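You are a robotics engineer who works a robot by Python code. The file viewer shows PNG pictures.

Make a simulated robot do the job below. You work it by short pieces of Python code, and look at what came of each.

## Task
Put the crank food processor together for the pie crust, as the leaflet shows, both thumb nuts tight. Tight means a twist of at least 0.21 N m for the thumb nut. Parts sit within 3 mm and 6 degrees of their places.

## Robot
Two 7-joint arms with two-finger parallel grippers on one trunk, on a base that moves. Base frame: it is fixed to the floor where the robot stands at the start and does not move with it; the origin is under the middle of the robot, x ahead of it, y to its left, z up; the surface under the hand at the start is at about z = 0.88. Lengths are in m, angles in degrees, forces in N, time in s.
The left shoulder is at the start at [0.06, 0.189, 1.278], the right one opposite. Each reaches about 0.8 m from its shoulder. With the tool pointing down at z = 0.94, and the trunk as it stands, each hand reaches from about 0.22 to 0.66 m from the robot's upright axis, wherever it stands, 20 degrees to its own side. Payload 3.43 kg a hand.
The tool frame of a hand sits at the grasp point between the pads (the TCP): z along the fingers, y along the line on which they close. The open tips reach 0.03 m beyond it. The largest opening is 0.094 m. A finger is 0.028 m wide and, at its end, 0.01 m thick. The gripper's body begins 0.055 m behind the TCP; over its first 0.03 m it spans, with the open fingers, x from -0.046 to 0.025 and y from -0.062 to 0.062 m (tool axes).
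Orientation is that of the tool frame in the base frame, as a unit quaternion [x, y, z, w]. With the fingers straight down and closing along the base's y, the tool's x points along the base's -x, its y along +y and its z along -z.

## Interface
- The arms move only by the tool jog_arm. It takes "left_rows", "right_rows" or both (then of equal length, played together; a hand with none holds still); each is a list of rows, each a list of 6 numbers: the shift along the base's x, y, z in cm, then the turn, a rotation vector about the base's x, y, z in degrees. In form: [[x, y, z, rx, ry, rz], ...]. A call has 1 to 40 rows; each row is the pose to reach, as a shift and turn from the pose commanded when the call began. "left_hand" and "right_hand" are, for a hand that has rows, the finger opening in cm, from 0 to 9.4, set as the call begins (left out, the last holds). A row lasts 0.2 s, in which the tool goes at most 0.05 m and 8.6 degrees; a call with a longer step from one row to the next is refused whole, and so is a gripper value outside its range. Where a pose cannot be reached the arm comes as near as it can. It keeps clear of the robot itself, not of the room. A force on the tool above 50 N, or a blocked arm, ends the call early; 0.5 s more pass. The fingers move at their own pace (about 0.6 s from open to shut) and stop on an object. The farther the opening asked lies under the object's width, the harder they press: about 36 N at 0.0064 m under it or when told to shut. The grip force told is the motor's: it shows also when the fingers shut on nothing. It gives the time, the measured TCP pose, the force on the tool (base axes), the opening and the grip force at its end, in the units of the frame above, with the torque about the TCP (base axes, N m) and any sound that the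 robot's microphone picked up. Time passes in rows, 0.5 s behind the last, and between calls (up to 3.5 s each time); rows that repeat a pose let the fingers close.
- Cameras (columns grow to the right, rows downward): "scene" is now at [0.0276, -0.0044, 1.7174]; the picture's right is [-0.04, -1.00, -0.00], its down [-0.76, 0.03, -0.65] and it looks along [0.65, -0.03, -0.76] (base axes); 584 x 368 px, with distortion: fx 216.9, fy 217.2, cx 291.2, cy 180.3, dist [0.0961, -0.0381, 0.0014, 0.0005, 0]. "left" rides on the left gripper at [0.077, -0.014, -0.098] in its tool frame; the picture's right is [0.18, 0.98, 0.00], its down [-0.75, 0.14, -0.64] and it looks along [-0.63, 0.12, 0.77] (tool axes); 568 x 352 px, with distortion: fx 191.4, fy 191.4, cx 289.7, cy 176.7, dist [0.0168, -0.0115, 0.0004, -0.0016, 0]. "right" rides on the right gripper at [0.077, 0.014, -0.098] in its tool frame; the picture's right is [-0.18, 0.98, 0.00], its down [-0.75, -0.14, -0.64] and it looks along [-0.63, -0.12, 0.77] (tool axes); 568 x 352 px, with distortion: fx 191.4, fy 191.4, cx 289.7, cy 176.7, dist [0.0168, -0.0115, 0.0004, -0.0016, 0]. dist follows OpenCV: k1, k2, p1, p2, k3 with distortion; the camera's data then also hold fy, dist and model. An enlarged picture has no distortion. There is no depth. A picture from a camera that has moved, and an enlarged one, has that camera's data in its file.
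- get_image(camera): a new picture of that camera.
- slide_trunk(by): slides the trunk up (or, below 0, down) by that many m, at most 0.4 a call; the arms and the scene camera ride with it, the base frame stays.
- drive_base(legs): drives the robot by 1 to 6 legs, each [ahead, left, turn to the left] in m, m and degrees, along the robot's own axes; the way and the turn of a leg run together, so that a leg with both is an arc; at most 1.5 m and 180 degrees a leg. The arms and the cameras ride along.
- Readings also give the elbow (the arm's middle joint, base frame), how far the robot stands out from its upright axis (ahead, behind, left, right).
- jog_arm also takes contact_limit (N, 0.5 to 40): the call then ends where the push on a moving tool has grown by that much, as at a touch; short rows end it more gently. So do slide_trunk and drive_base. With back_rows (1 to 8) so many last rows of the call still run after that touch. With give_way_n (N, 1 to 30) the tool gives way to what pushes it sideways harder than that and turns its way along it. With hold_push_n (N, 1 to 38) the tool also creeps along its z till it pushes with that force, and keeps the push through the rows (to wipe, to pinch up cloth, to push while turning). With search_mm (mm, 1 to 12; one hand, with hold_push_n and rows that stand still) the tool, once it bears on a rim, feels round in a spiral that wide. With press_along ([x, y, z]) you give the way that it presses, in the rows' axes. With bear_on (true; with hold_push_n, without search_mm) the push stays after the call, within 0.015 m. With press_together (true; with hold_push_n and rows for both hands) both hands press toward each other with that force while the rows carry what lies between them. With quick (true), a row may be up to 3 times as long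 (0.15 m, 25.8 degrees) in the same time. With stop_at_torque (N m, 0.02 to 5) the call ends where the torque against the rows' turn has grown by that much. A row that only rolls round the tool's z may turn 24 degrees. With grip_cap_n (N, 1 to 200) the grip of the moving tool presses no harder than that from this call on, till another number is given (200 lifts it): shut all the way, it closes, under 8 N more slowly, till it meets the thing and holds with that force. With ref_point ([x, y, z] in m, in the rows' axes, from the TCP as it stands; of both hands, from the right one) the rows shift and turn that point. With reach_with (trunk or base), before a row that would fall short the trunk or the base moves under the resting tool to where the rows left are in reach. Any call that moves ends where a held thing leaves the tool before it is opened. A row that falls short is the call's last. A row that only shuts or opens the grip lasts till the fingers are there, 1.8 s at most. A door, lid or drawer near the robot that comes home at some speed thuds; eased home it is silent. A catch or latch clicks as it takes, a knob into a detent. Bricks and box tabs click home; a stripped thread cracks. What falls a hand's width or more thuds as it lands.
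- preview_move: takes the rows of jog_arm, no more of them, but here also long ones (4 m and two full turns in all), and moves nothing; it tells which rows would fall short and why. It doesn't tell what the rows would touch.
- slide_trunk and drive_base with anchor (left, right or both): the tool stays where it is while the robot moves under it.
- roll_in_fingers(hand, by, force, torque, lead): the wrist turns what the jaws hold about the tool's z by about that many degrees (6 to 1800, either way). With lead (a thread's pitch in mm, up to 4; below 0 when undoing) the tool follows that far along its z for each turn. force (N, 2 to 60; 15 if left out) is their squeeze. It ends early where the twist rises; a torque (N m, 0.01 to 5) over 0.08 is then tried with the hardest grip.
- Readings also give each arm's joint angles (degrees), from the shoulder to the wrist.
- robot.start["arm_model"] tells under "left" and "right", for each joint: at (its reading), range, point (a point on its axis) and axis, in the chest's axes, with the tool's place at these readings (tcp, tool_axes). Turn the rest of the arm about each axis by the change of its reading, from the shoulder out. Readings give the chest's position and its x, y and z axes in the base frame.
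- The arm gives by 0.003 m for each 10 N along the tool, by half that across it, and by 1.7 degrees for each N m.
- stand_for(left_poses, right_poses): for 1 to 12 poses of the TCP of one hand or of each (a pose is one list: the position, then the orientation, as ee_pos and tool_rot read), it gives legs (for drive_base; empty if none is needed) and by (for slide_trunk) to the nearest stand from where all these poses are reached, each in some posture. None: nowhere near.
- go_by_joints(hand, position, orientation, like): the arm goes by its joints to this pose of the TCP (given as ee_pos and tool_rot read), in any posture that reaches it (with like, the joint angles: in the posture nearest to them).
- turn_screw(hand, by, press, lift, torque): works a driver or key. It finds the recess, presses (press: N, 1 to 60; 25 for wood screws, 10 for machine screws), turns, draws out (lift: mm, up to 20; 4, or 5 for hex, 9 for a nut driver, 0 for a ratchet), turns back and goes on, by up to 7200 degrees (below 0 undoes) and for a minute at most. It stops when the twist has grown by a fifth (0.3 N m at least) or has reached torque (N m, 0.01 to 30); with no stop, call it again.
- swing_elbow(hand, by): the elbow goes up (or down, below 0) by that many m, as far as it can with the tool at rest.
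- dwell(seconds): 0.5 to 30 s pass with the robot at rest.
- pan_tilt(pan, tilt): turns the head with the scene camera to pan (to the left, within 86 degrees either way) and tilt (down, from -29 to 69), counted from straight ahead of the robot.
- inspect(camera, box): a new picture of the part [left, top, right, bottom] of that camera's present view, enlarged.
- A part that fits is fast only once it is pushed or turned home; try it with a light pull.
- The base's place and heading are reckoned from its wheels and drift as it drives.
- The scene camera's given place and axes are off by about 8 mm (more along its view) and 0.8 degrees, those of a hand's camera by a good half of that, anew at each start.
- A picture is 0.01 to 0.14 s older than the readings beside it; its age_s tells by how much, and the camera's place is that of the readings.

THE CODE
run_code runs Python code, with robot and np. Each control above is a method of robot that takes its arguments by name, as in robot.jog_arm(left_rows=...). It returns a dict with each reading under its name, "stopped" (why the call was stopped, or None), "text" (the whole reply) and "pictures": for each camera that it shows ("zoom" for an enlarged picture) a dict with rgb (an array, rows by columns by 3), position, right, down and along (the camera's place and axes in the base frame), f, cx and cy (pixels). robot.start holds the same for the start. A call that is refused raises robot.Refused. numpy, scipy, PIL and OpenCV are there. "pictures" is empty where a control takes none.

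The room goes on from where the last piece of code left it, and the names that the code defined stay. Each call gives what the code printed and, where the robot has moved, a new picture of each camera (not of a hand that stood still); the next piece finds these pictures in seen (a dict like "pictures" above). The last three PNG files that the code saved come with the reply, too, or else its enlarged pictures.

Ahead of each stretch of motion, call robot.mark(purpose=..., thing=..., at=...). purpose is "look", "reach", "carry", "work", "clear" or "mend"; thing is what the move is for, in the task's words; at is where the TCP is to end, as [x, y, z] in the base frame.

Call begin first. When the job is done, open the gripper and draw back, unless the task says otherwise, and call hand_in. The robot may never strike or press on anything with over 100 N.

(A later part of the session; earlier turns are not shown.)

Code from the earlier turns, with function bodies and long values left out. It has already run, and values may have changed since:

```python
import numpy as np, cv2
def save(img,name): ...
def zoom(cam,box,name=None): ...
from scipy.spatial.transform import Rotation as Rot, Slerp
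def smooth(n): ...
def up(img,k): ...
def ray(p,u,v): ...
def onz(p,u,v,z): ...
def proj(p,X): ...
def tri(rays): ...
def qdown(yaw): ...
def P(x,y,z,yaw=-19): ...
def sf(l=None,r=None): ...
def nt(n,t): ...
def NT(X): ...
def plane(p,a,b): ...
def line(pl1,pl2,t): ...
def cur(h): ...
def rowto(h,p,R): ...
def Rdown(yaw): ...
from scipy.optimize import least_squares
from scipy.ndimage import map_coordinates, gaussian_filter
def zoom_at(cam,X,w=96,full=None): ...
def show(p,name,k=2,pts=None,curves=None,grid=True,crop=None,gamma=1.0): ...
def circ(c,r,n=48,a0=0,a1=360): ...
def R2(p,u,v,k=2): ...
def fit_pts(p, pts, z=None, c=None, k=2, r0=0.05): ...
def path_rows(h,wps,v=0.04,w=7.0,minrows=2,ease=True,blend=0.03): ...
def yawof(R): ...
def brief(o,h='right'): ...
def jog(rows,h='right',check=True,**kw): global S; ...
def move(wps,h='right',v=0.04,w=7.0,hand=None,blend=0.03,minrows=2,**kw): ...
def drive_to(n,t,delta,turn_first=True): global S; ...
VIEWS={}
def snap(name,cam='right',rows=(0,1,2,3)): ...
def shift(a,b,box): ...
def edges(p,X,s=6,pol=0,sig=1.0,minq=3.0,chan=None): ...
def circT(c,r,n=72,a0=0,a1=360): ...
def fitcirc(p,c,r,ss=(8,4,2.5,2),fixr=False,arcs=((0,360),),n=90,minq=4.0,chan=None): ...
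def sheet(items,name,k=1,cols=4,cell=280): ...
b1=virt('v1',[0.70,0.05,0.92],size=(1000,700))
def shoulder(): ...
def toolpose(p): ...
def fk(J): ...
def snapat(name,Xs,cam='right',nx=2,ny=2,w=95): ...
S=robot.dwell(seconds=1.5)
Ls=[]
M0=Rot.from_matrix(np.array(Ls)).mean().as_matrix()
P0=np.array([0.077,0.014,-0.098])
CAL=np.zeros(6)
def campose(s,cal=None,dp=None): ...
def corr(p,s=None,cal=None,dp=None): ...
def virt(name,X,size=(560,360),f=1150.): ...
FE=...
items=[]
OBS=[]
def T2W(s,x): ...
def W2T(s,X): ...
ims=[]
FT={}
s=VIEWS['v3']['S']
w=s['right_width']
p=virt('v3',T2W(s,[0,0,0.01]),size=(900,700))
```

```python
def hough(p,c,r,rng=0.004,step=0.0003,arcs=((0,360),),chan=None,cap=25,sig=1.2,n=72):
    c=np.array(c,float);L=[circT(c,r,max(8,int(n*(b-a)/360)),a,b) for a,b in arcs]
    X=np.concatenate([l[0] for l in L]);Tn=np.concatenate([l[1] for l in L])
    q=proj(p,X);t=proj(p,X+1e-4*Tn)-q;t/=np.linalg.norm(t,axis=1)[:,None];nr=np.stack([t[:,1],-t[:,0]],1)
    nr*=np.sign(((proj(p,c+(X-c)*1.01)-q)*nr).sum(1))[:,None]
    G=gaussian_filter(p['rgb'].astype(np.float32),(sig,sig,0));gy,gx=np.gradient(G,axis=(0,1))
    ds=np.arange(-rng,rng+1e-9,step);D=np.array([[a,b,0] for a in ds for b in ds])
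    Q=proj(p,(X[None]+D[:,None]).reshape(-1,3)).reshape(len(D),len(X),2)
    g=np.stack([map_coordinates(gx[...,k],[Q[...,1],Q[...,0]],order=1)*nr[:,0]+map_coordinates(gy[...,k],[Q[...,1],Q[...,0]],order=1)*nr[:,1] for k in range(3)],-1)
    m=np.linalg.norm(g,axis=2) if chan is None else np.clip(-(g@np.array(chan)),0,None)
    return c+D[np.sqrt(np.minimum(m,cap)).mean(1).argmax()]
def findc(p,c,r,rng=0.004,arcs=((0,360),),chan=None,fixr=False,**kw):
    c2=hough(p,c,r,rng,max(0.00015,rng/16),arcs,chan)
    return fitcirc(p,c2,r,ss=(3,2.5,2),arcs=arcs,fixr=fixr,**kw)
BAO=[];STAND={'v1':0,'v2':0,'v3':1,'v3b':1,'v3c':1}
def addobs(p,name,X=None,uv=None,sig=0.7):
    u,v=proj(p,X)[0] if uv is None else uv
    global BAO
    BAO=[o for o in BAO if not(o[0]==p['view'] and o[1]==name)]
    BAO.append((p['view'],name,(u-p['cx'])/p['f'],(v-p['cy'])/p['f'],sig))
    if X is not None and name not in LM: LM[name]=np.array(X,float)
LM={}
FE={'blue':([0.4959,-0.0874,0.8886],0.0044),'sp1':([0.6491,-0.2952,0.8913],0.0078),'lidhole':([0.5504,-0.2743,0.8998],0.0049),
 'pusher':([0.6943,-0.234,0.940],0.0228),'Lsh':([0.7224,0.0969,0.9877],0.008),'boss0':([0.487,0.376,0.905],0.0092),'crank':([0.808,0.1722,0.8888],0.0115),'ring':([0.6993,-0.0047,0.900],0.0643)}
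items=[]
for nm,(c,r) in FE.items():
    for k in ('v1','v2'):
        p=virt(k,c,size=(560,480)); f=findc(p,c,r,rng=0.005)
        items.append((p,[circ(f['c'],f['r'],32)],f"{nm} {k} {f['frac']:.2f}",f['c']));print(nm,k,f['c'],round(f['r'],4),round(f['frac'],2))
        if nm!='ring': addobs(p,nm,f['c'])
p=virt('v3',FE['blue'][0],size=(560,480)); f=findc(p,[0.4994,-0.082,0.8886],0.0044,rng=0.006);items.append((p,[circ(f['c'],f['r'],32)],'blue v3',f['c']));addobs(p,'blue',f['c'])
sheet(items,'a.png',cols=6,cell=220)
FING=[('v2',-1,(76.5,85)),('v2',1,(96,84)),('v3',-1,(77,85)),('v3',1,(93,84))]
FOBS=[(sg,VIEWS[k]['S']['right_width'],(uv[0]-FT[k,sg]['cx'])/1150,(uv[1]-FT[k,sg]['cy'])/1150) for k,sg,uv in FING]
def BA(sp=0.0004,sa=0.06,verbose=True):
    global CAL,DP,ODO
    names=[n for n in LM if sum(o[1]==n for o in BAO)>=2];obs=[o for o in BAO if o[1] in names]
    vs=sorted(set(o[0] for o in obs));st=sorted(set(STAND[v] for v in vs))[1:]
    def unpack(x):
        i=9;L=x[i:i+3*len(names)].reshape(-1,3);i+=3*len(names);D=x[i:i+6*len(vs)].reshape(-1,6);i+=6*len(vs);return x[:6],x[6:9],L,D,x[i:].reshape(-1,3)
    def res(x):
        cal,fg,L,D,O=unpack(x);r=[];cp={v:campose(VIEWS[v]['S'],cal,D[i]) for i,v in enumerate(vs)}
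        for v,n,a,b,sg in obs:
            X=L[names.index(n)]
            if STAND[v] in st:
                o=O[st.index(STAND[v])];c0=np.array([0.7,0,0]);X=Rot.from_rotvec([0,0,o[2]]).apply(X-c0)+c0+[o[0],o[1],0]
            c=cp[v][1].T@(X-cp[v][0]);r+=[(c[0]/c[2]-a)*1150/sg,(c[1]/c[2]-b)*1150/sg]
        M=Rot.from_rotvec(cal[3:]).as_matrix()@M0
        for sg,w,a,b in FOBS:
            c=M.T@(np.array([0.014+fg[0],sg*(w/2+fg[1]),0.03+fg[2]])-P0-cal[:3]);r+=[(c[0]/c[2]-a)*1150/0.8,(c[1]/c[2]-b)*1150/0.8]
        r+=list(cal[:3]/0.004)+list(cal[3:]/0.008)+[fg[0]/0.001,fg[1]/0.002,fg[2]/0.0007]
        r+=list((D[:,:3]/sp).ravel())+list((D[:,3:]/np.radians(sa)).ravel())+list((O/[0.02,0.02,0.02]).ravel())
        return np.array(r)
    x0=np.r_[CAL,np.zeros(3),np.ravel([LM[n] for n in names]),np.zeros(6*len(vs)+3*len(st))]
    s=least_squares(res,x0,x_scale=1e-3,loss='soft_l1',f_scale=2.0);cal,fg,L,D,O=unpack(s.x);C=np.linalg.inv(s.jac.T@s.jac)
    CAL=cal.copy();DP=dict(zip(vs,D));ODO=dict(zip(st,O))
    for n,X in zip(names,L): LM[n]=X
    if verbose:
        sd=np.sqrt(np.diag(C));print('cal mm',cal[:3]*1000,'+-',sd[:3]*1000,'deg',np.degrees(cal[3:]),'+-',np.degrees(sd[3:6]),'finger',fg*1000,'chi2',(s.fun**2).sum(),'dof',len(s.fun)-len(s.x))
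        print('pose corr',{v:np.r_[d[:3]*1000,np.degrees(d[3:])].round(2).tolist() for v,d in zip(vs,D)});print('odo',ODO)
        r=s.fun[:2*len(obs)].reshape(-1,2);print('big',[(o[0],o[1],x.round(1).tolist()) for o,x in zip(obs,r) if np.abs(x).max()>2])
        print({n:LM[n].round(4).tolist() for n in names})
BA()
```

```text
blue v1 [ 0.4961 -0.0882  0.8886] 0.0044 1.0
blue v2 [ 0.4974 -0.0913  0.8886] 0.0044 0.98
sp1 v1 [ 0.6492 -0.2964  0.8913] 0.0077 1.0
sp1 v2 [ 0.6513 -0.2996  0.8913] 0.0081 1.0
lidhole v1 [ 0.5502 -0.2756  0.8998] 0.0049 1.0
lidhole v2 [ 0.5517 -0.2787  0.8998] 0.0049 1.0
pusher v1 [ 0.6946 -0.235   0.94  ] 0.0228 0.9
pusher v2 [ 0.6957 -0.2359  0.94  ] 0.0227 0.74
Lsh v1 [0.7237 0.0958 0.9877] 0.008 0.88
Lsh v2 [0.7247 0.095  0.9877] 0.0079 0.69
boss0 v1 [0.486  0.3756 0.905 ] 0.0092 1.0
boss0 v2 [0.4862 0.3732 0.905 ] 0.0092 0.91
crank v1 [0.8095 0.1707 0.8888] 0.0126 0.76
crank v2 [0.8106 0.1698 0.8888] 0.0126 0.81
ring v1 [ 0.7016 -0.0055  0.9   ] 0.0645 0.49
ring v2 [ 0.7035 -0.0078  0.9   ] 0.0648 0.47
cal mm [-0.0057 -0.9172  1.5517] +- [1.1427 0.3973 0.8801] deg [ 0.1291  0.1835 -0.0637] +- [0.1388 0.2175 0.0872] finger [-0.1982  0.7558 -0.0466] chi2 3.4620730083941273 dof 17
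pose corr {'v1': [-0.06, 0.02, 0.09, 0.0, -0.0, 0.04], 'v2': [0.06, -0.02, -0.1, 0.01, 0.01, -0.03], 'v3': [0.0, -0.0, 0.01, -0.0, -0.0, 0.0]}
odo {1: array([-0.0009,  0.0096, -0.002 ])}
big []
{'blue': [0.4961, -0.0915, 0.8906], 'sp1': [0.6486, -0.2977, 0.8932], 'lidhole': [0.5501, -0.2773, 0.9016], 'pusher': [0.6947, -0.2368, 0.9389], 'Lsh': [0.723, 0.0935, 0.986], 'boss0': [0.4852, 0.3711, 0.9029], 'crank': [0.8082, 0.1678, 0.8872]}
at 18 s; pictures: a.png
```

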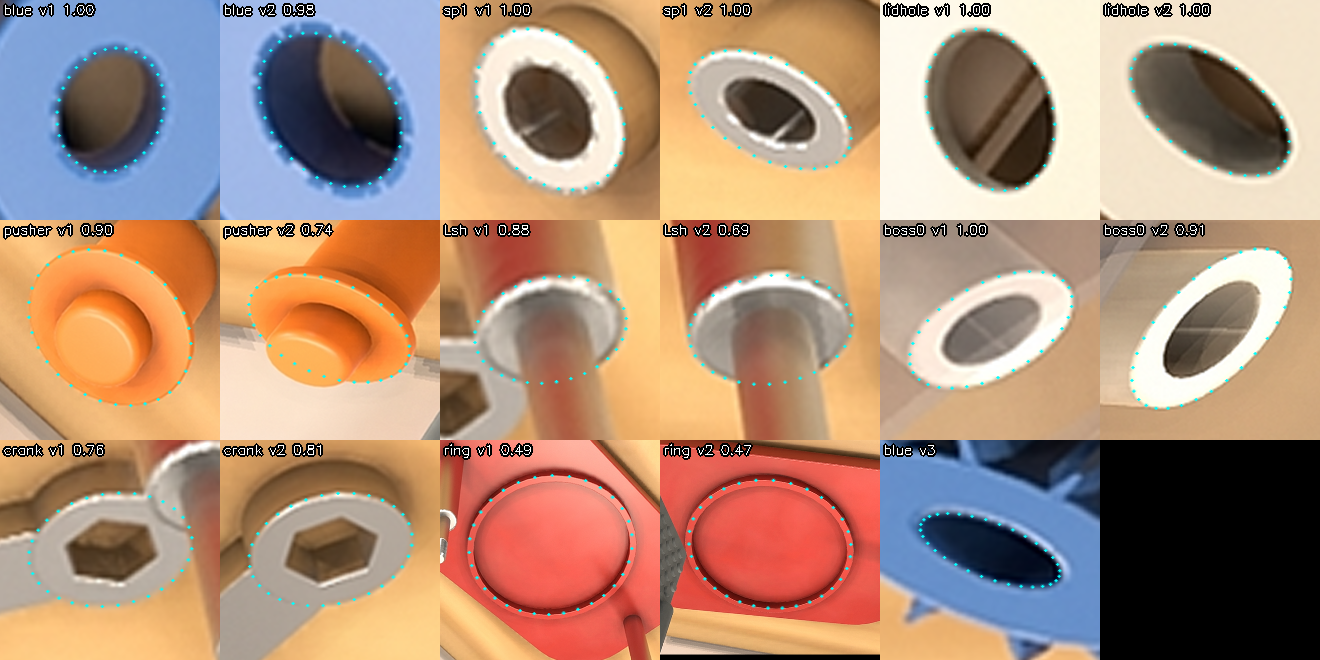

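```python
a=virt('v3c',[0.536,0.416,0.903],size=(500,400))
fb=findc(a,[0.536,0.416,0.903],0.0091,arcs=((20,200),),fixr=True);print(fb['c'],fb['frac'])
B=fb['c']
robot.mark(purpose='reach',thing='bowl',at=[B[0],B[1],0.92])
drive_to(0.032,0.098,62.3)
print(NT(shoulder()),np.linalg.norm((B-shoulder())[:2]))
move([([B[0],B[1],0.985],Rdown(-12))],hand=4.0,v=0.03)
snapat('v4',[B],nx=2,ny=2);STAND['v4']=2
a=virt('v4',B,size=(900,600));fb=findc(a,B,0.0091,rng=0.01);print(fb['c'],fb['r'],fb['frac'],W2T(S,fb['c']));show(a,'a.png',k=1,curves=[circ(fb['c'],fb['r'])])
```

```text
[0.5331 0.4142 0.903 ] 1.0
[[0.06051199558962423, 0.034398288238825195, 0]]
t 19.9 stop: None | pos [0.5038, 0.4369, 1.0193] yaw -11.82 z [-0.004   0.0004] F [-1.2, 0.2, -0.5] T [-0.02, -0.02, -0.02] w 0.0462 g 0.0 J [-16.0, 72.1, 3.1, 62.2, 0.4, 42.5, 70.7] chest z 1.3458
[0.0636, 0.0832, 43.1] [0.62, 0.255, 0.354, 0.268]
[0.2244 0.0674 1.3459] 0.5197624006218663
t 20.8 stop: None | pos [0.5336, 0.4119, 0.9857] yaw -11.82 z [-0.008   0.0008] F [0.1, 0.0, -0.7] T [0.01, 0.0, -0.01] w 0.04 g 0.3 J [-11.9, 77.3, 3.4, 58.4, 0.4, 41.1, 66.5] chest z 1.3471
[0.5335 0.4122 0.903 ] 0.009009303133001644 0.8555555555555555 [-0.0005  0.0004  0.0827]
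at 21 s; pictures: scene, right, left, a.png
```

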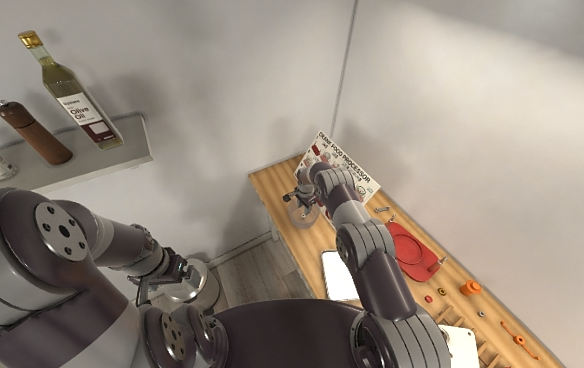

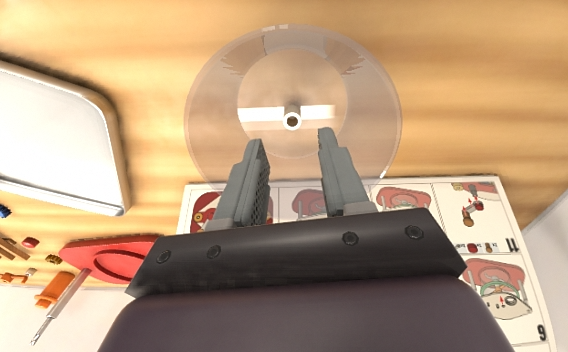

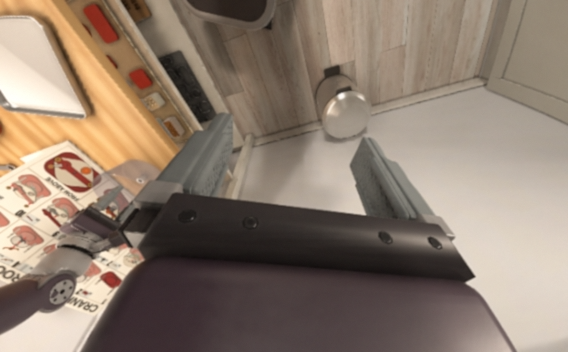

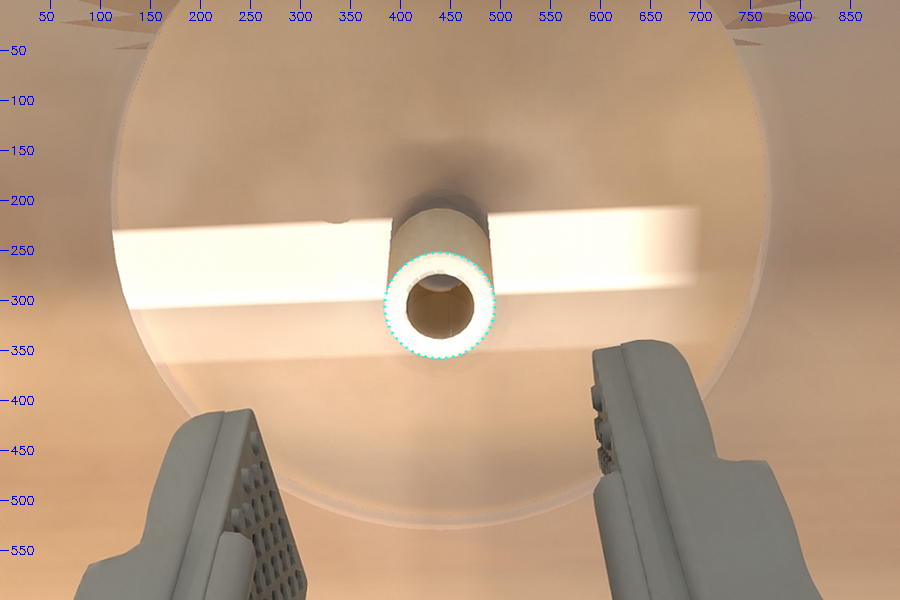

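```python
addobs(a,'boss1',fb['c'])
B=fb['c'].copy()
move([([B[0],B[1],0.921],Rdown(-12))],v=0.02)
def grip(w,n=1,**kw): return jog([[0]*6]*n,check=False,right_hand=w,**kw)
snapat('v5',[B],nx=2,ny=2);STAND['v5']=2
a=virt('v5',B,size=(900,600));fb=findc(a,B,0.0091,rng=0.004);print(fb['c'],fb['r'],fb['frac'],W2T(S,fb['c']));addobs(a,'boss1',fb['c'])
if np.abs(W2T(S,fb['c'])[:2]).max()<0.003:
    grip(0)
    snapat('v6',[B],nx=2,ny=2);STAND['v6']=2
    a=virt('v6',B,size=(900,600));fb=findc(a,B,0.0091,rng=0.004);print(fb['c'],fb['r'],fb['frac'],W2T(S,fb['c']))
show(a,'a.png',k=1,curves=[circ(fb['c'],fb['r'])])
```

```text
t 22.2 stop: None | pos [0.5337, 0.4112, 0.9224] yaw -12.40 z [ 0.0097 -0.0031] F [-0.4, 0.1, -0.2] T [0.05, -0.01, 0.0] w 0.04 g 0.0 J [-12.1, 89.2, 2.2, 48.1, -0.9, 40.2, 68.2] chest z 1.3459
[0.5338 0.4109 0.903 ] 0.009120811670478048 0.9222222222222223 [ 0.     -0.0002  0.0194]
t 22.7 stop: None | pos [0.5339, 0.4114, 0.9224] yaw -12.29 z [0.0082 0.0011] F [-1.2, 0.8, 0.7] T [0.1, 0.06, 0.05] w 0.017 g 35.7 J [-12.0, 89.2, 2.2, 48.1, -0.4, 40.2, 67.6] chest z 1.3459
[0.5341 0.411  0.903 ] 0.009125243998921607 0.7666666666666667 [-0.0002 -0.0004  0.0194]
at 23 s; pictures: scene, right, a.png
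```

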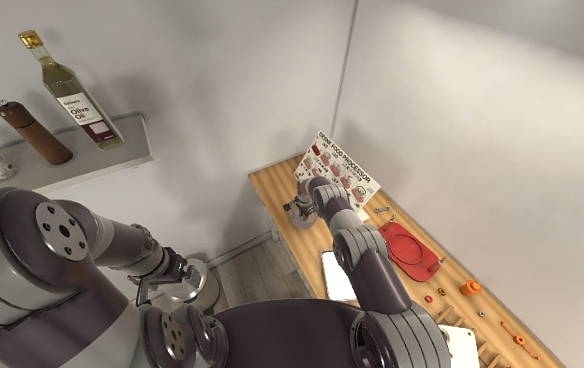

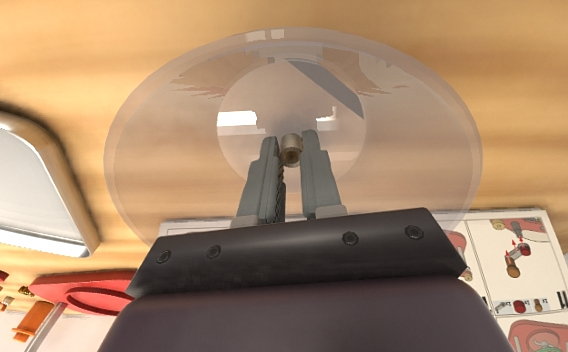

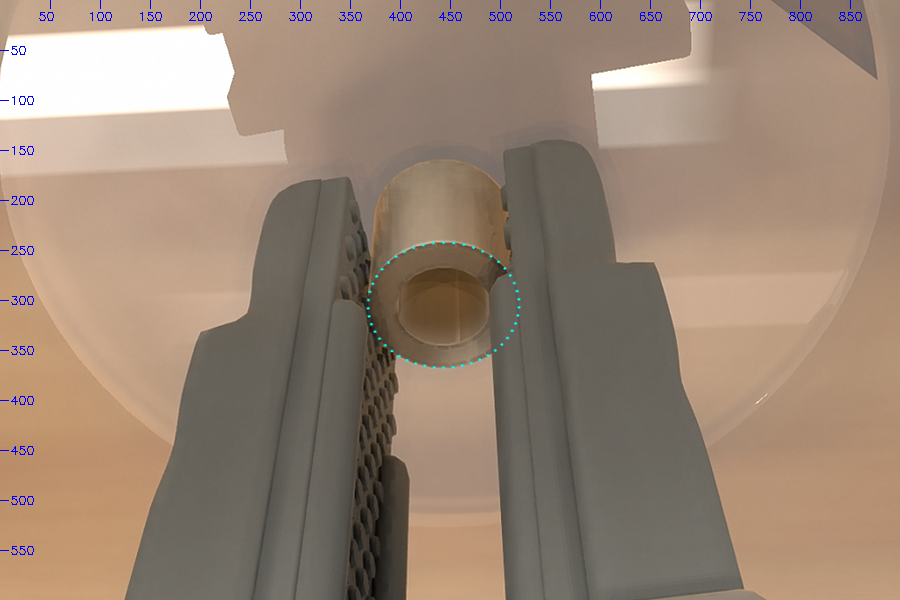

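```python
HB=W2T(S,fb['c'])
RC=Rot.from_rotvec([0,0,0])*Rot.from_quat(S['right_tool_rot'])   # running estimate of the commanded orientation
def cur(h):
    if h=='right': return np.array(S['right_ee_pos']),RC
    return np.array(S[h+'_ee_pos']),Rot.from_quat(S[h+'_tool_rot'])
def jog(rows,h='right',check=True,**kw):
    global S,RC
    if check:
        t=robot.preview_move(**{h+'_rows':rows})['text']
        if 'every row is in reach' not in t: raise RuntimeError(t)
    S=robot.jog_arm(**{h+'_rows':rows},**kw); brief(S,h)
    if h=='right':
        Rm=Rot.from_quat(S['right_tool_rot'])
        if S['stopped'] is None and not any(k in kw for k in('search_mm','give_way_n')):
            RC=Rot.from_rotvec(rows[-1][3:],degrees=True)*RC
            RC=Rot.from_rotvec(0.3*(Rm*RC.inv()).as_rotvec())*RC
        elif np.abs(np.array(rows)[:,3:]).max()<0.3 and 'give_way_n' not in kw: RC=Rot.from_rotvec(0.3*(Rm*RC.inv()).as_rotvec())*RC
        else: RC=Rm
    return S
robot.mark(purpose='carry',thing='bowl',at=[0.70,0.0,0.935])
move([([0.527,0.408,0.975],None),([0.475,0.26,0.99],None),([0.52,0.10,0.99],None),([0.625,0.017,0.99],None)],blend=0.05)
snapat('v7',[[0.70,0,0.90],[0.723,0.1,0.98],[0.68,-0.1,0.98],[0.5,-0.085,0.89],[0.65,-0.29,0.89]],nx=2,ny=2);STAND['v7']=2
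a=virt('v7',[0.70,0,0.92],size=(1200,800),f=700);show(a,'a.png',k=1)
```

```text
t 26.8 stop: None | pos [0.6257, 0.0172, 0.99] yaw -12.29 z [ 0.008  -0.0009] F [0.2, 0.4, -0.7] T [-0.01, -0.03, 0.04] w 0.017 g 36.4 J [38.2, 56.6, 14.6, 96.0, 0.1, 12.4, 17.1] chest z 1.346
at 27 s; pictures: scene, right, a.png
```

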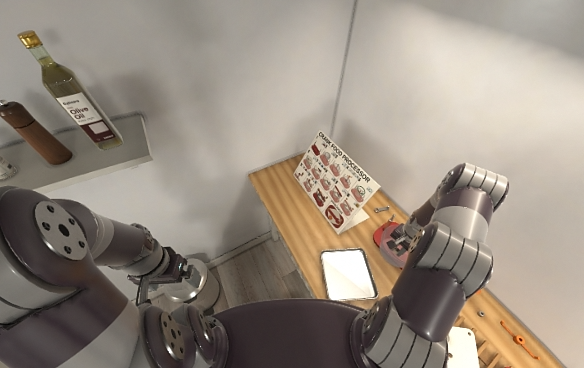

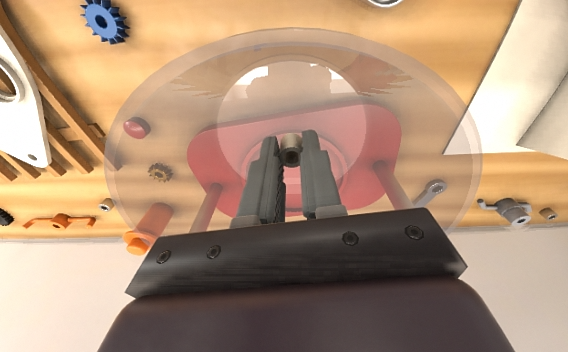

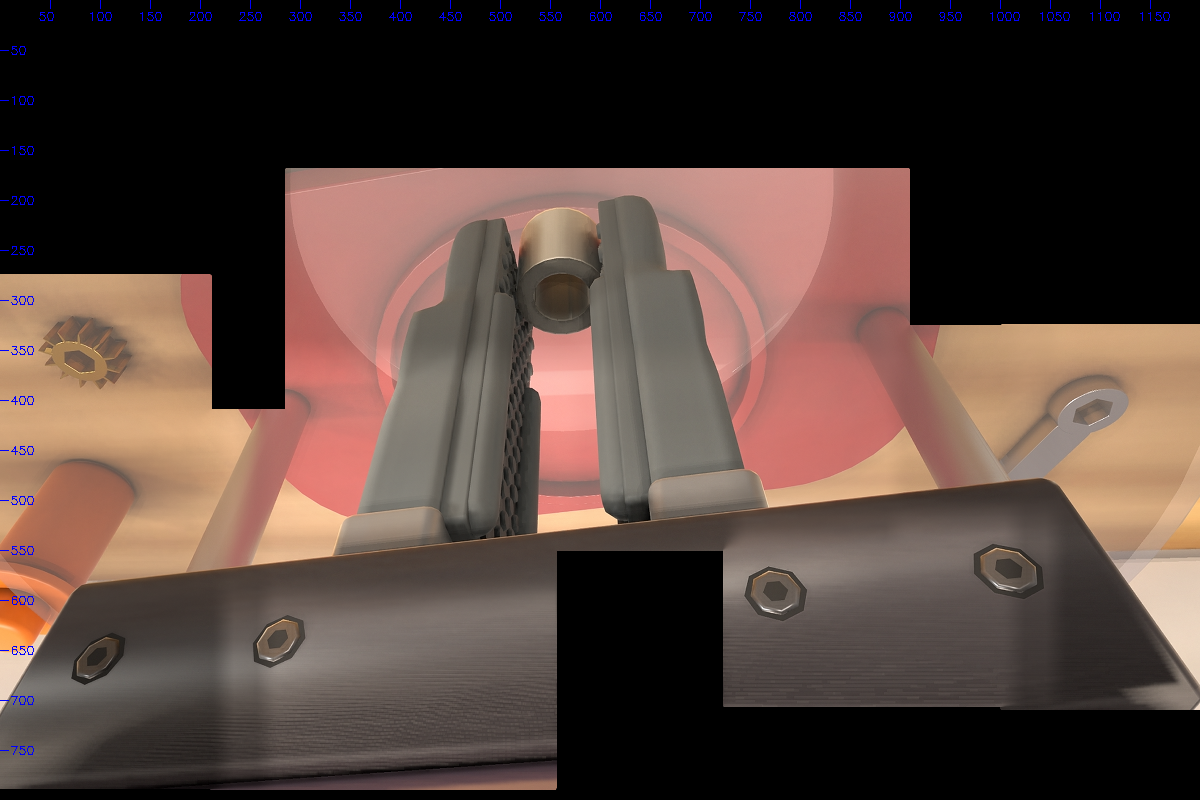

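```python
snapat('v7',[[0.55,-0.27,0.90],[0.89,0.29,0.9],[0.808,0.17,0.89]],nx=1,ny=2)
items=[]
for nm,r in [('blue',0.0044),('sp1',0.0079),('lidhole',0.0049),('crank',0.0126)]:
    c=LM[nm]+[0,0.008,0];p=virt('v7',c,size=(560,480));f=findc(p,c,r,rng=0.008)
    items.append((p,[circ(f['c'],f['r'],32)],f"{nm} {f['frac']:.2f}",f['c']));print(nm,f['c']-LM[nm],round(f['r'],4),round(f['frac'],2));addobs(p,nm,f['c'])
c=np.array([0.68,-0.105,0.986]);p=virt('v1',c,size=(560,480));c=onz(b1,212,219,0.986);f=findc(p,c,0.008,rng=0.005);print('Rsh',f['c'],f['r'],f['frac']);addobs(p,'Rsh',f['c']);items.append((p,[circ(f['c'],f['r'],32)],'Rsh',f['c']))
sheet(items,'a.png',cols=5,cell=240)
BA()
p=virt('v7',[0.9,0.31,0.9],size=(560,360));show(p,'b.png')
```

```text
blue [-0.0035  0.0123  0.    ] 0.0042 0.34
sp1 [0.0018 0.0007 0.    ] 0.0074 0.31
lidhole [ 0.0017 -0.0016  0.    ] 0.0048 1.0
crank [ 0.0017 -0.0015  0.    ] 0.0125 0.81
Rsh [ 0.676  -0.1115  0.986 ] 0.007726156668830642 0.8111111111111111
cal mm [-2.1991 -0.9497  0.7483] +- [1.2276 0.467  0.8755] deg [ 0.101   1.0386 -0.0261] +- [0.1624 0.2281 0.0957] finger [-0.4457  0.7276 -0.0103] chi2 2939.1348322715367 dof 26
pose corr {'v1': [0.3, 0.3, 0.41, 0.02, -0.03, -0.04], 'v2': [-0.29, -0.28, -0.23, -0.19, 0.09, 0.01], 'v3': [-0.0, -0.01, 0.02, -0.0, -0.0, -0.0], 'v4': [-0.16, -0.4, -0.0, -0.01, 0.0, 0.0], 'v5': [0.16, 0.4, 0.0, 0.0, -0.0, -0.0], 'v7': [-0.0, -0.0, -0.16, 0.88, -0.07, 0.0]}
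odo {1: array([ 0.0022,  0.0279, -0.0047]), 2: array([ 0.0091,  0.0103, -0.0258])}
big [('v1', 'blue', [41.6, 0.0]), ('v2', 'blue', [0.5, -23.9]), ('v2', 'lidhole', [-0.8, 3.4]), ('v1', 'crank', [-3.0, -0.2]), ('v7', 'lidhole', [-0.2, -18.6])]
{'blue': [0.4881, -0.0876, 0.8992], 'sp1': [0.6467, -0.3015, 0.8897], 'lidhole': [0.5477, -0.2802, 0.9013], 'pusher': [0.6934, -0.2396, 0.9354], 'Lsh': [0.7228, 0.0928, 0.9804], 'boss0': [0.4833, 0.3855, 0.8853], 'crank': [0.8101, 0.1677, 0.876], 'boss1': [0.5108, 0.3979, 0.9095]}
at 27 s; pictures: a.png, b.png
```

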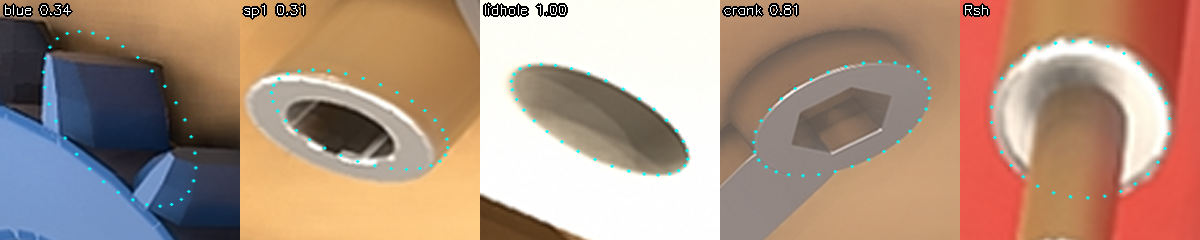

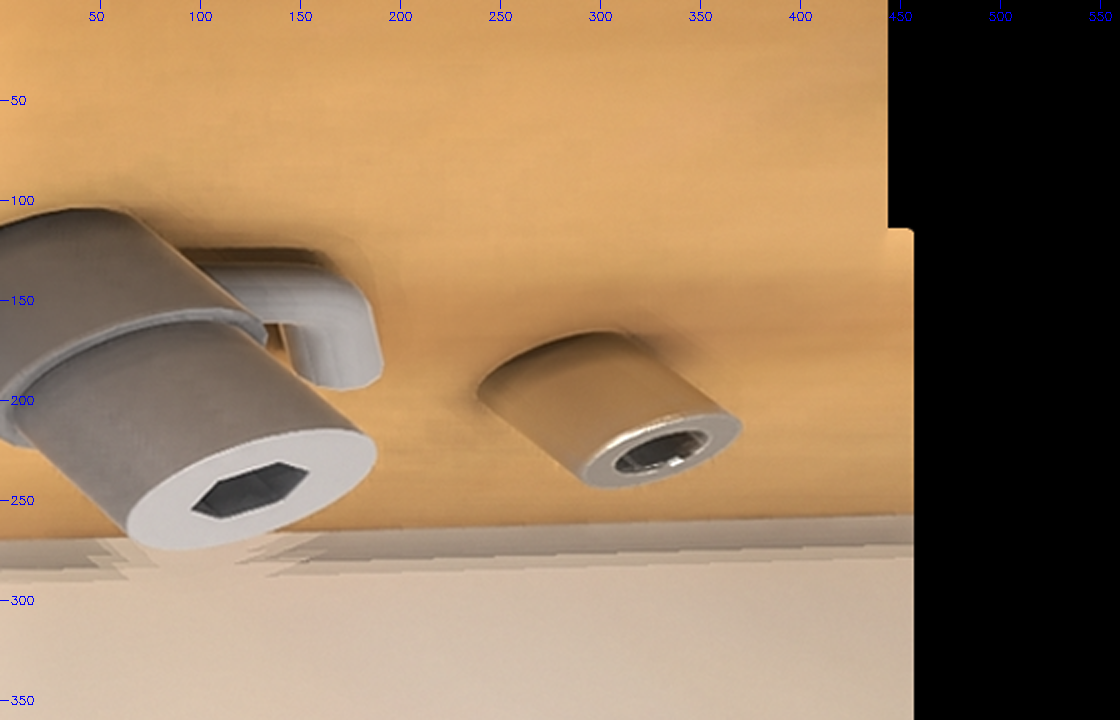

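```python
BAO=[o for o in BAO if not(o[0]=='v3' or (o[0]=='v7' and o[1] in('blue','sp1')))]
CAL=np.zeros(6);BA(verbose=False)
items=[]
for nm,r in [('blue',0.0044),('sp1',0.0079)]:
    c=LM[nm]+[0.0015,-0.0015,0];p=virt('v7',c,size=(560,480));f=findc(p,c,r,rng=0.004)
    items.append((p,[circ(f['c'],f['r'],32)],f"{nm} {f['frac']:.2f}",f['c']));print(nm,f['c']-LM[nm],round(f['r'],4),round(f['frac'],2))
    if f['frac']>0.7: addobs(p,nm,f['c'])
sheet(items,'a.png',cols=2,cell=240)
BA()
def to_stand(X,k):
    o=ODO[k];c0=np.array([0.7,0,0]);return Rot.from_rotvec([0,0,o[2]]).apply(np.array(X)-c0)+c0+[o[0],o[1],0]
def obsray(view,name):
    o=[o for o in BAO if o[0]==view and o[1]==name][0];pos,M=campose(VIEWS[view]['S'],None,DP.get(view));d=M@[o[2],o[3],1];return pos,d/np.linalg.norm(d)
o,d=obsray('v1','Rsh');Rsh=o+d*(LM['Lsh'][2]-o[2])/d[2];LM['Rsh']=Rsh
print('Rsh',Rsh,'span',np.linalg.norm(Rsh-LM['Lsh']),'centre',to_stand((Rsh+LM['Lsh'])/2,2))
C=to_stand((Rsh+LM['Lsh'])/2,2)
a=virt('v7',[0.70,0,0.92],size=(1100,600),f=1000)
show(a,'b.png',k=1,curves=[circ([C[0],C[1],z],r,90) for z,r in((0.902,0.064),(0.902,0.059))]+[circ([*to_stand(LM[k],2)[:2],0.896],0.008,24) for k in('Lsh','Rsh')])
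p=virt('v7',[0.9,0.31,0.9],size=(560,360))
```

```text
blue [ 0.0017 -0.0013  0.    ] 0.0042 1.0
sp1 [ 0.0019 -0.002   0.    ] 0.008 0.98
cal mm [-0.3056 -0.7259  1.5337] +- [1.0887 0.3708 0.8567] deg [ 0.198   0.2407 -0.0378] +- [0.1287 0.1394 0.0855] finger [-0.3536  0.7531 -0.041 ] chi2 7.0074910507579835 dof 24
pose corr {'v1': [-0.11, 0.06, 0.14, 0.01, 0.0, 0.04], 'v2': [0.12, -0.06, -0.12, -0.01, -0.0, -0.03], 'v4': [-0.17, -0.43, -0.0, -0.01, 0.01, 0.0], 'v5': [0.17, 0.43, 0.0, 0.0, -0.0, -0.0], 'v7': [-0.0, 0.0, -0.02, 0.01, 0.01, 0.0]}
odo {2: array([ 0.0018, -0.0012, -0.0001])}
big []
{'blue': [0.4961, -0.0918, 0.8907], 'sp1': [0.6484, -0.298, 0.8939], 'lidhole': [0.5501, -0.2775, 0.902], 'pusher': [0.6946, -0.2371, 0.9392], 'Lsh': [0.7231, 0.0932, 0.9857], 'boss0': [0.4855, 0.3715, 0.9017], 'crank': [0.8084, 0.1674, 0.8867], 'boss1': [0.5303, 0.4133, 0.9062]}
Rsh [ 0.6761 -0.1116  0.9857] span 0.2101235240070496 centre [ 0.7014 -0.0104  0.9857]
at 27 s; pictures: a.png, b.png
```

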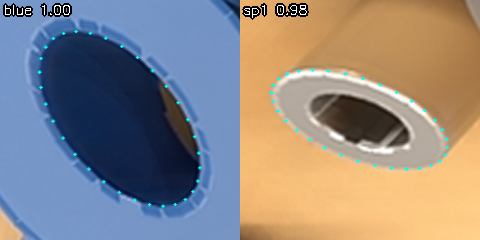

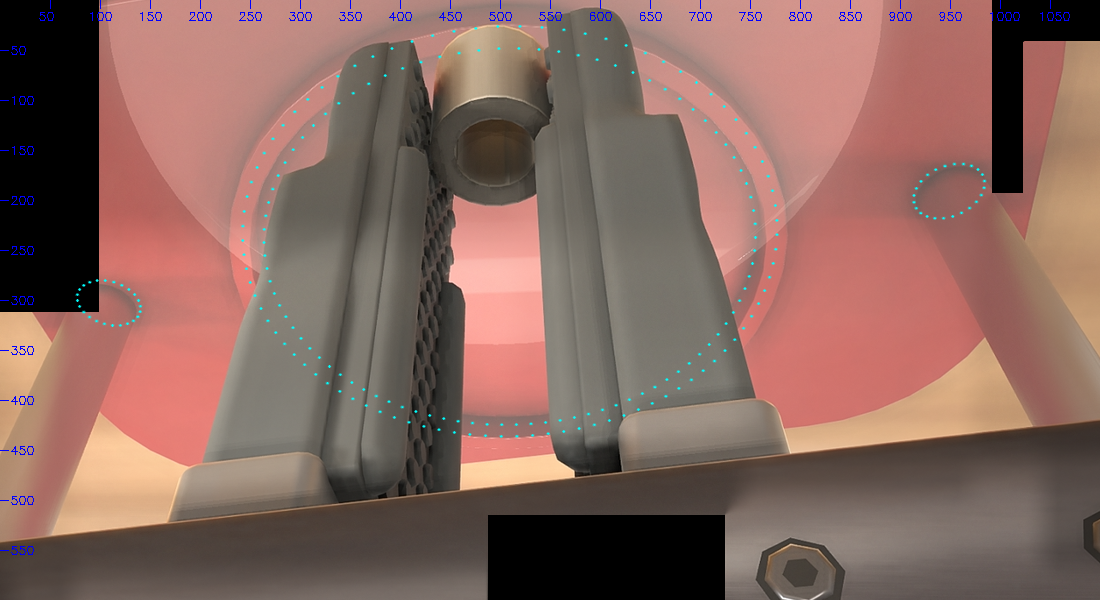

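```python
robot.mark(purpose='carry',thing='bowl',at=[0.7012,-0.010,0.9385])
move([([0.695,-0.0085,0.975],None),([0.7012,-0.010,0.953],None)],v=0.025,blend=0.015)
p0=np.array(S['right_ee_pos'])
move([([0.7012,-0.010,0.933],None)],v=0.004,contact_limit=4)
snapat('v8',[[0.70,0,0.90]],nx=4,ny=3);STAND['v8']=2
a=virt('v8',[0.70,-0.01,0.90],size=(1200,800),f=800);show(a,'a.png',k=1)
p=zoom_at('scene',[0.70,-0.01,0.92]);show(p,'b.png')
```

```text
t 28.5 stop: None | pos [0.7001, -0.0095, 0.9537] yaw -12.29 z [ 0.008  -0.0009] F [-0.9, -0.1, -1.4] T [0.01, 0.0, 0.0] w 0.017 g 35.7 J [42.3, 72.2, 7.7, 74.4, 0.2, 25.2, 13.0] chest z 1.346
t 30.3 stop: stopped in row 7 (right hand): the force on the tool changed by as much as was asked; the commanded pose now lies on the row's line, as far along as the tool got | pos [0.6997, -0.011, 0.9397] yaw -12.29 z [ 0.008  -0.0009] F [-0.6, -1.9, -1.5] T [-0.07, 0.02, 0.01] w 0.017 g 35.9 J [42.4, 74.7, 7.6, 72.0, 0.1, 25.3, 13.0] chest z 1.3457
   >> stopped in row 7 (right hand): the force on the tool changed by as much as was asked; the commanded pose now lies on the row's line, as far along as the tool got
at 30 s; pictures: scene, right, a.png, b.png
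```

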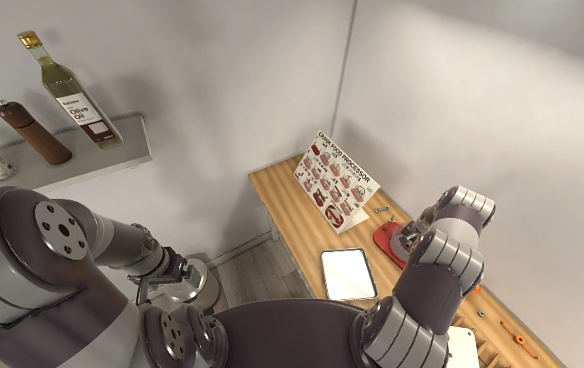

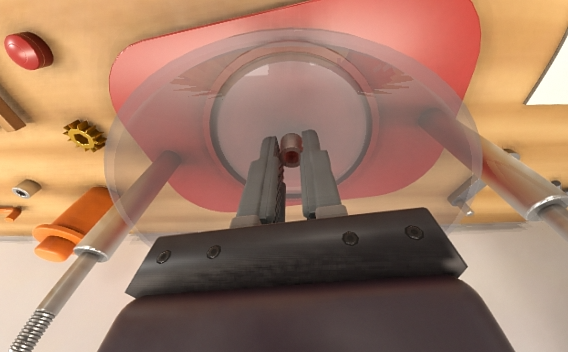

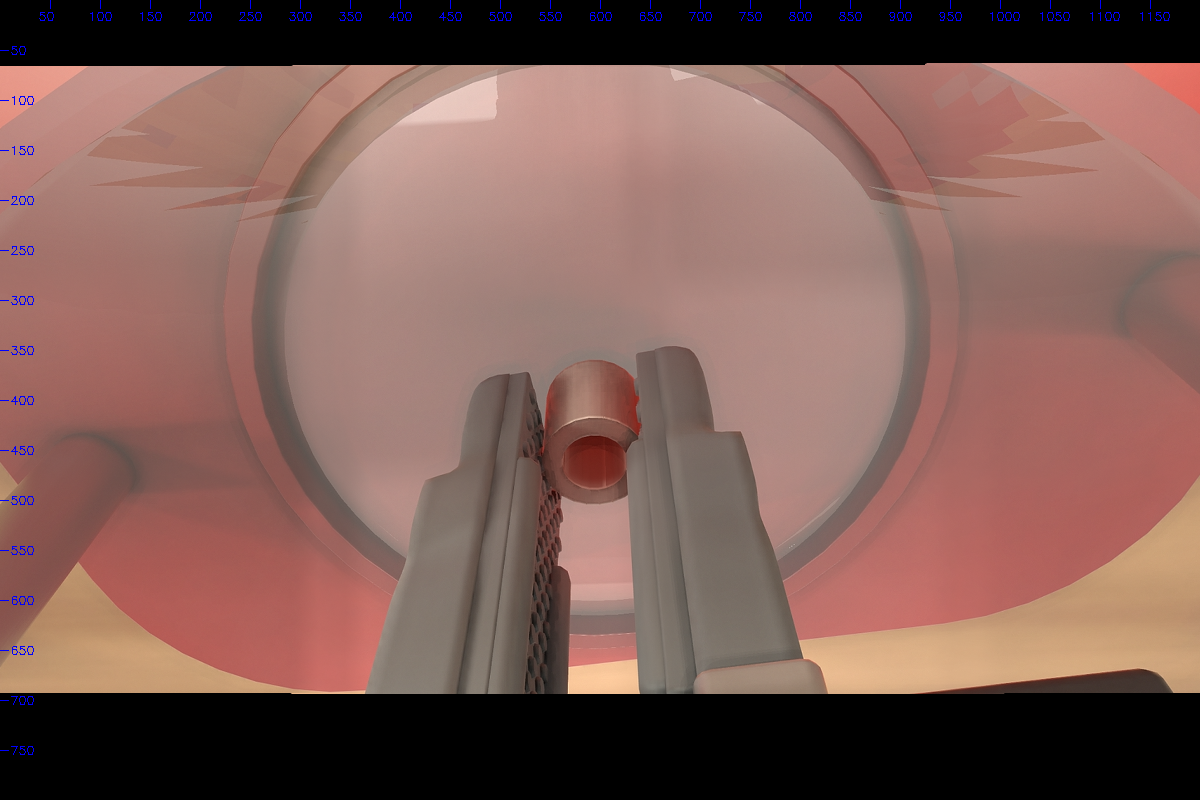

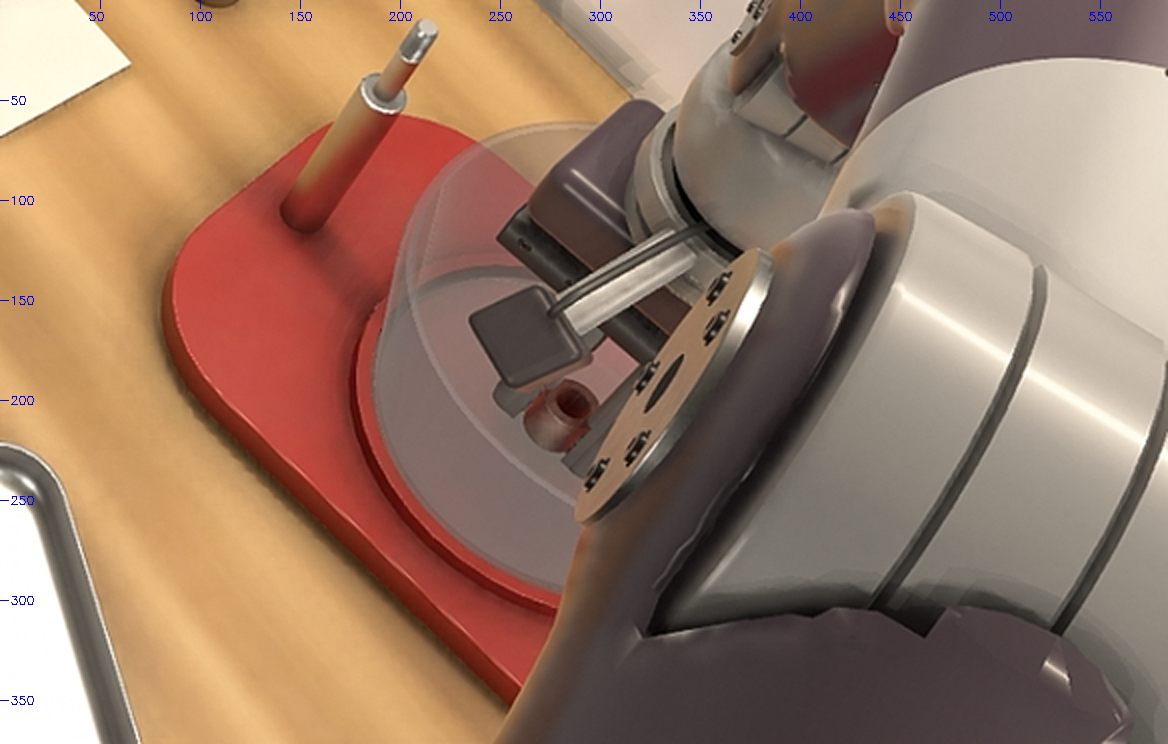

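```python
snapat('v8',[[0.645,0.0,0.90]],nx=3,ny=1)
a=virt('v8',[0.69,-0.01,0.90],size=(1000,800),f=800)
hb=T2W(S,HB);print('boss',hb)
cs=[]
for nm,z,r,arcs in [('ring in',0.903,0.0625,((50,290),)),('ring out',0.903,0.067,((50,120),(220,290))),('floor',hb[2]-0.019,0.0573,((30,310),))]:
    f=fitcirc(a,[0.701,-0.0105,z],r,ss=(8,5,3,2),arcs=arcs,minq=1.5);print(nm,f['c'],f['r'],f['frac']);cs.append(circ(f['c'],f['r'],60))
show(a,'a.png',k=1.3,curves=cs)
```

```text
boss [ 0.6999 -0.0114  0.9203]
ring in [ 0.7016 -0.011   0.903 ] 0.06267981599246178 0.3
ring out [ 0.6996 -0.0119  0.903 ] 0.06694645471955515 0.9411764705882353
floor [ 0.6993 -0.0111  0.9013] 0.05760940888312653 0.7714285714285715
at 30 s; pictures: a.png
```

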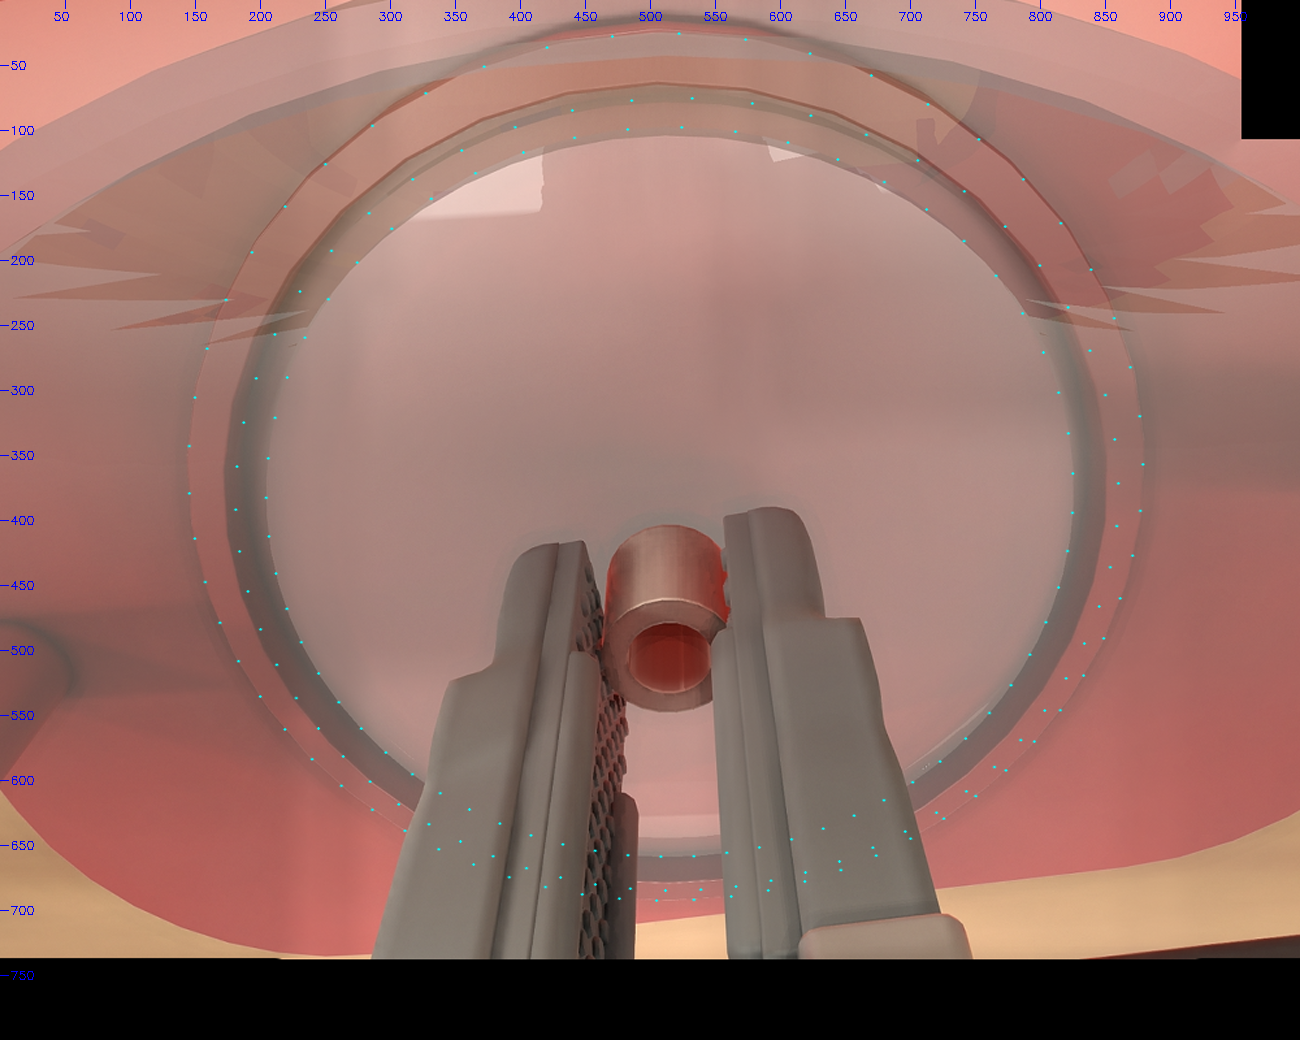

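```python
p0=np.array(S['right_ee_pos'])
jog([[0,-0.06,-0.1,0,0,0],[0,-0.07,-0.2,0,0,0],[0,-0.07,-0.3,0,0,0],[0,-0.07,-0.4,0,0,0],[0,-0.07,-0.5,0,0,0]],contact_limit=6)
```

```text
t 31.6 stop: stopped in row 4 (right hand): the force on the tool changed by as much as was asked; the commanded pose now lies on the row's line, as far along as the tool got | pos [0.6996, -0.0111, 0.9393] yaw -12.29 z [ 0.008  -0.0009] F [1.0, -0.8, 0.3] T [0.04, -0.04, -0.02] w 0.017 g 35.9 J [42.5, 74.7, 7.7, 72.0, 0.1, 25.1, 12.8] chest z 1.3456
   >> stopped in row 4 (right hand): the force on the tool changed by as much as was asked; the commanded pose now lies on the row's line, as far along as the tool got
at 32 s; pictures: scene
```

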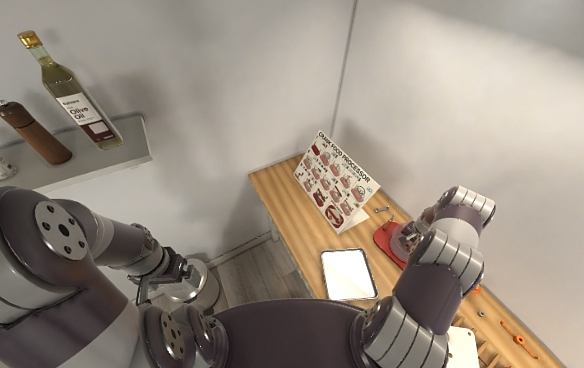

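```python
robot.mark(purpose='clear',thing='bowl',at=[0.69,-0.02,1.075])
p0=np.array(S['right_ee_pos'])
rows=path_rows('right',[(p0+[0,0,0.08],None),([0.685,-0.012,1.075],Rdown(-12))],v=0.035)
jog([[0]*6]*1+rows,right_hand=3.4)
snapat('v9',[[0.70,-0.01,0.92]],nx=3,ny=3);snapat('v9',[to_stand(LM[k],2) for k in('Lsh','Rsh','sp1','crank','pusher')],nx=1,ny=2);STAND['v9']=2
a=virt('v9',[0.70,-0.01,0.93],size=(1300,800),f=800);show(a,'a.png',k=1)
p=zoom_at('scene',[0.66,0.33,1.0],w=70);show(p,'b.png')
```

```text
t 33.7 stop: None | pos [0.6848, -0.012, 1.0746] yaw -11.82 z [0. 0.] F [0.9, -1.1, 0.2] T [-0.01, 0.04, 0.03] w 0.0345 g 0.0 J [42.7, 51.4, 8.4, 89.0, 0.2, 31.1, 12.0] chest z 1.3464
at 34 s; pictures: scene, right, a.png, b.png
```

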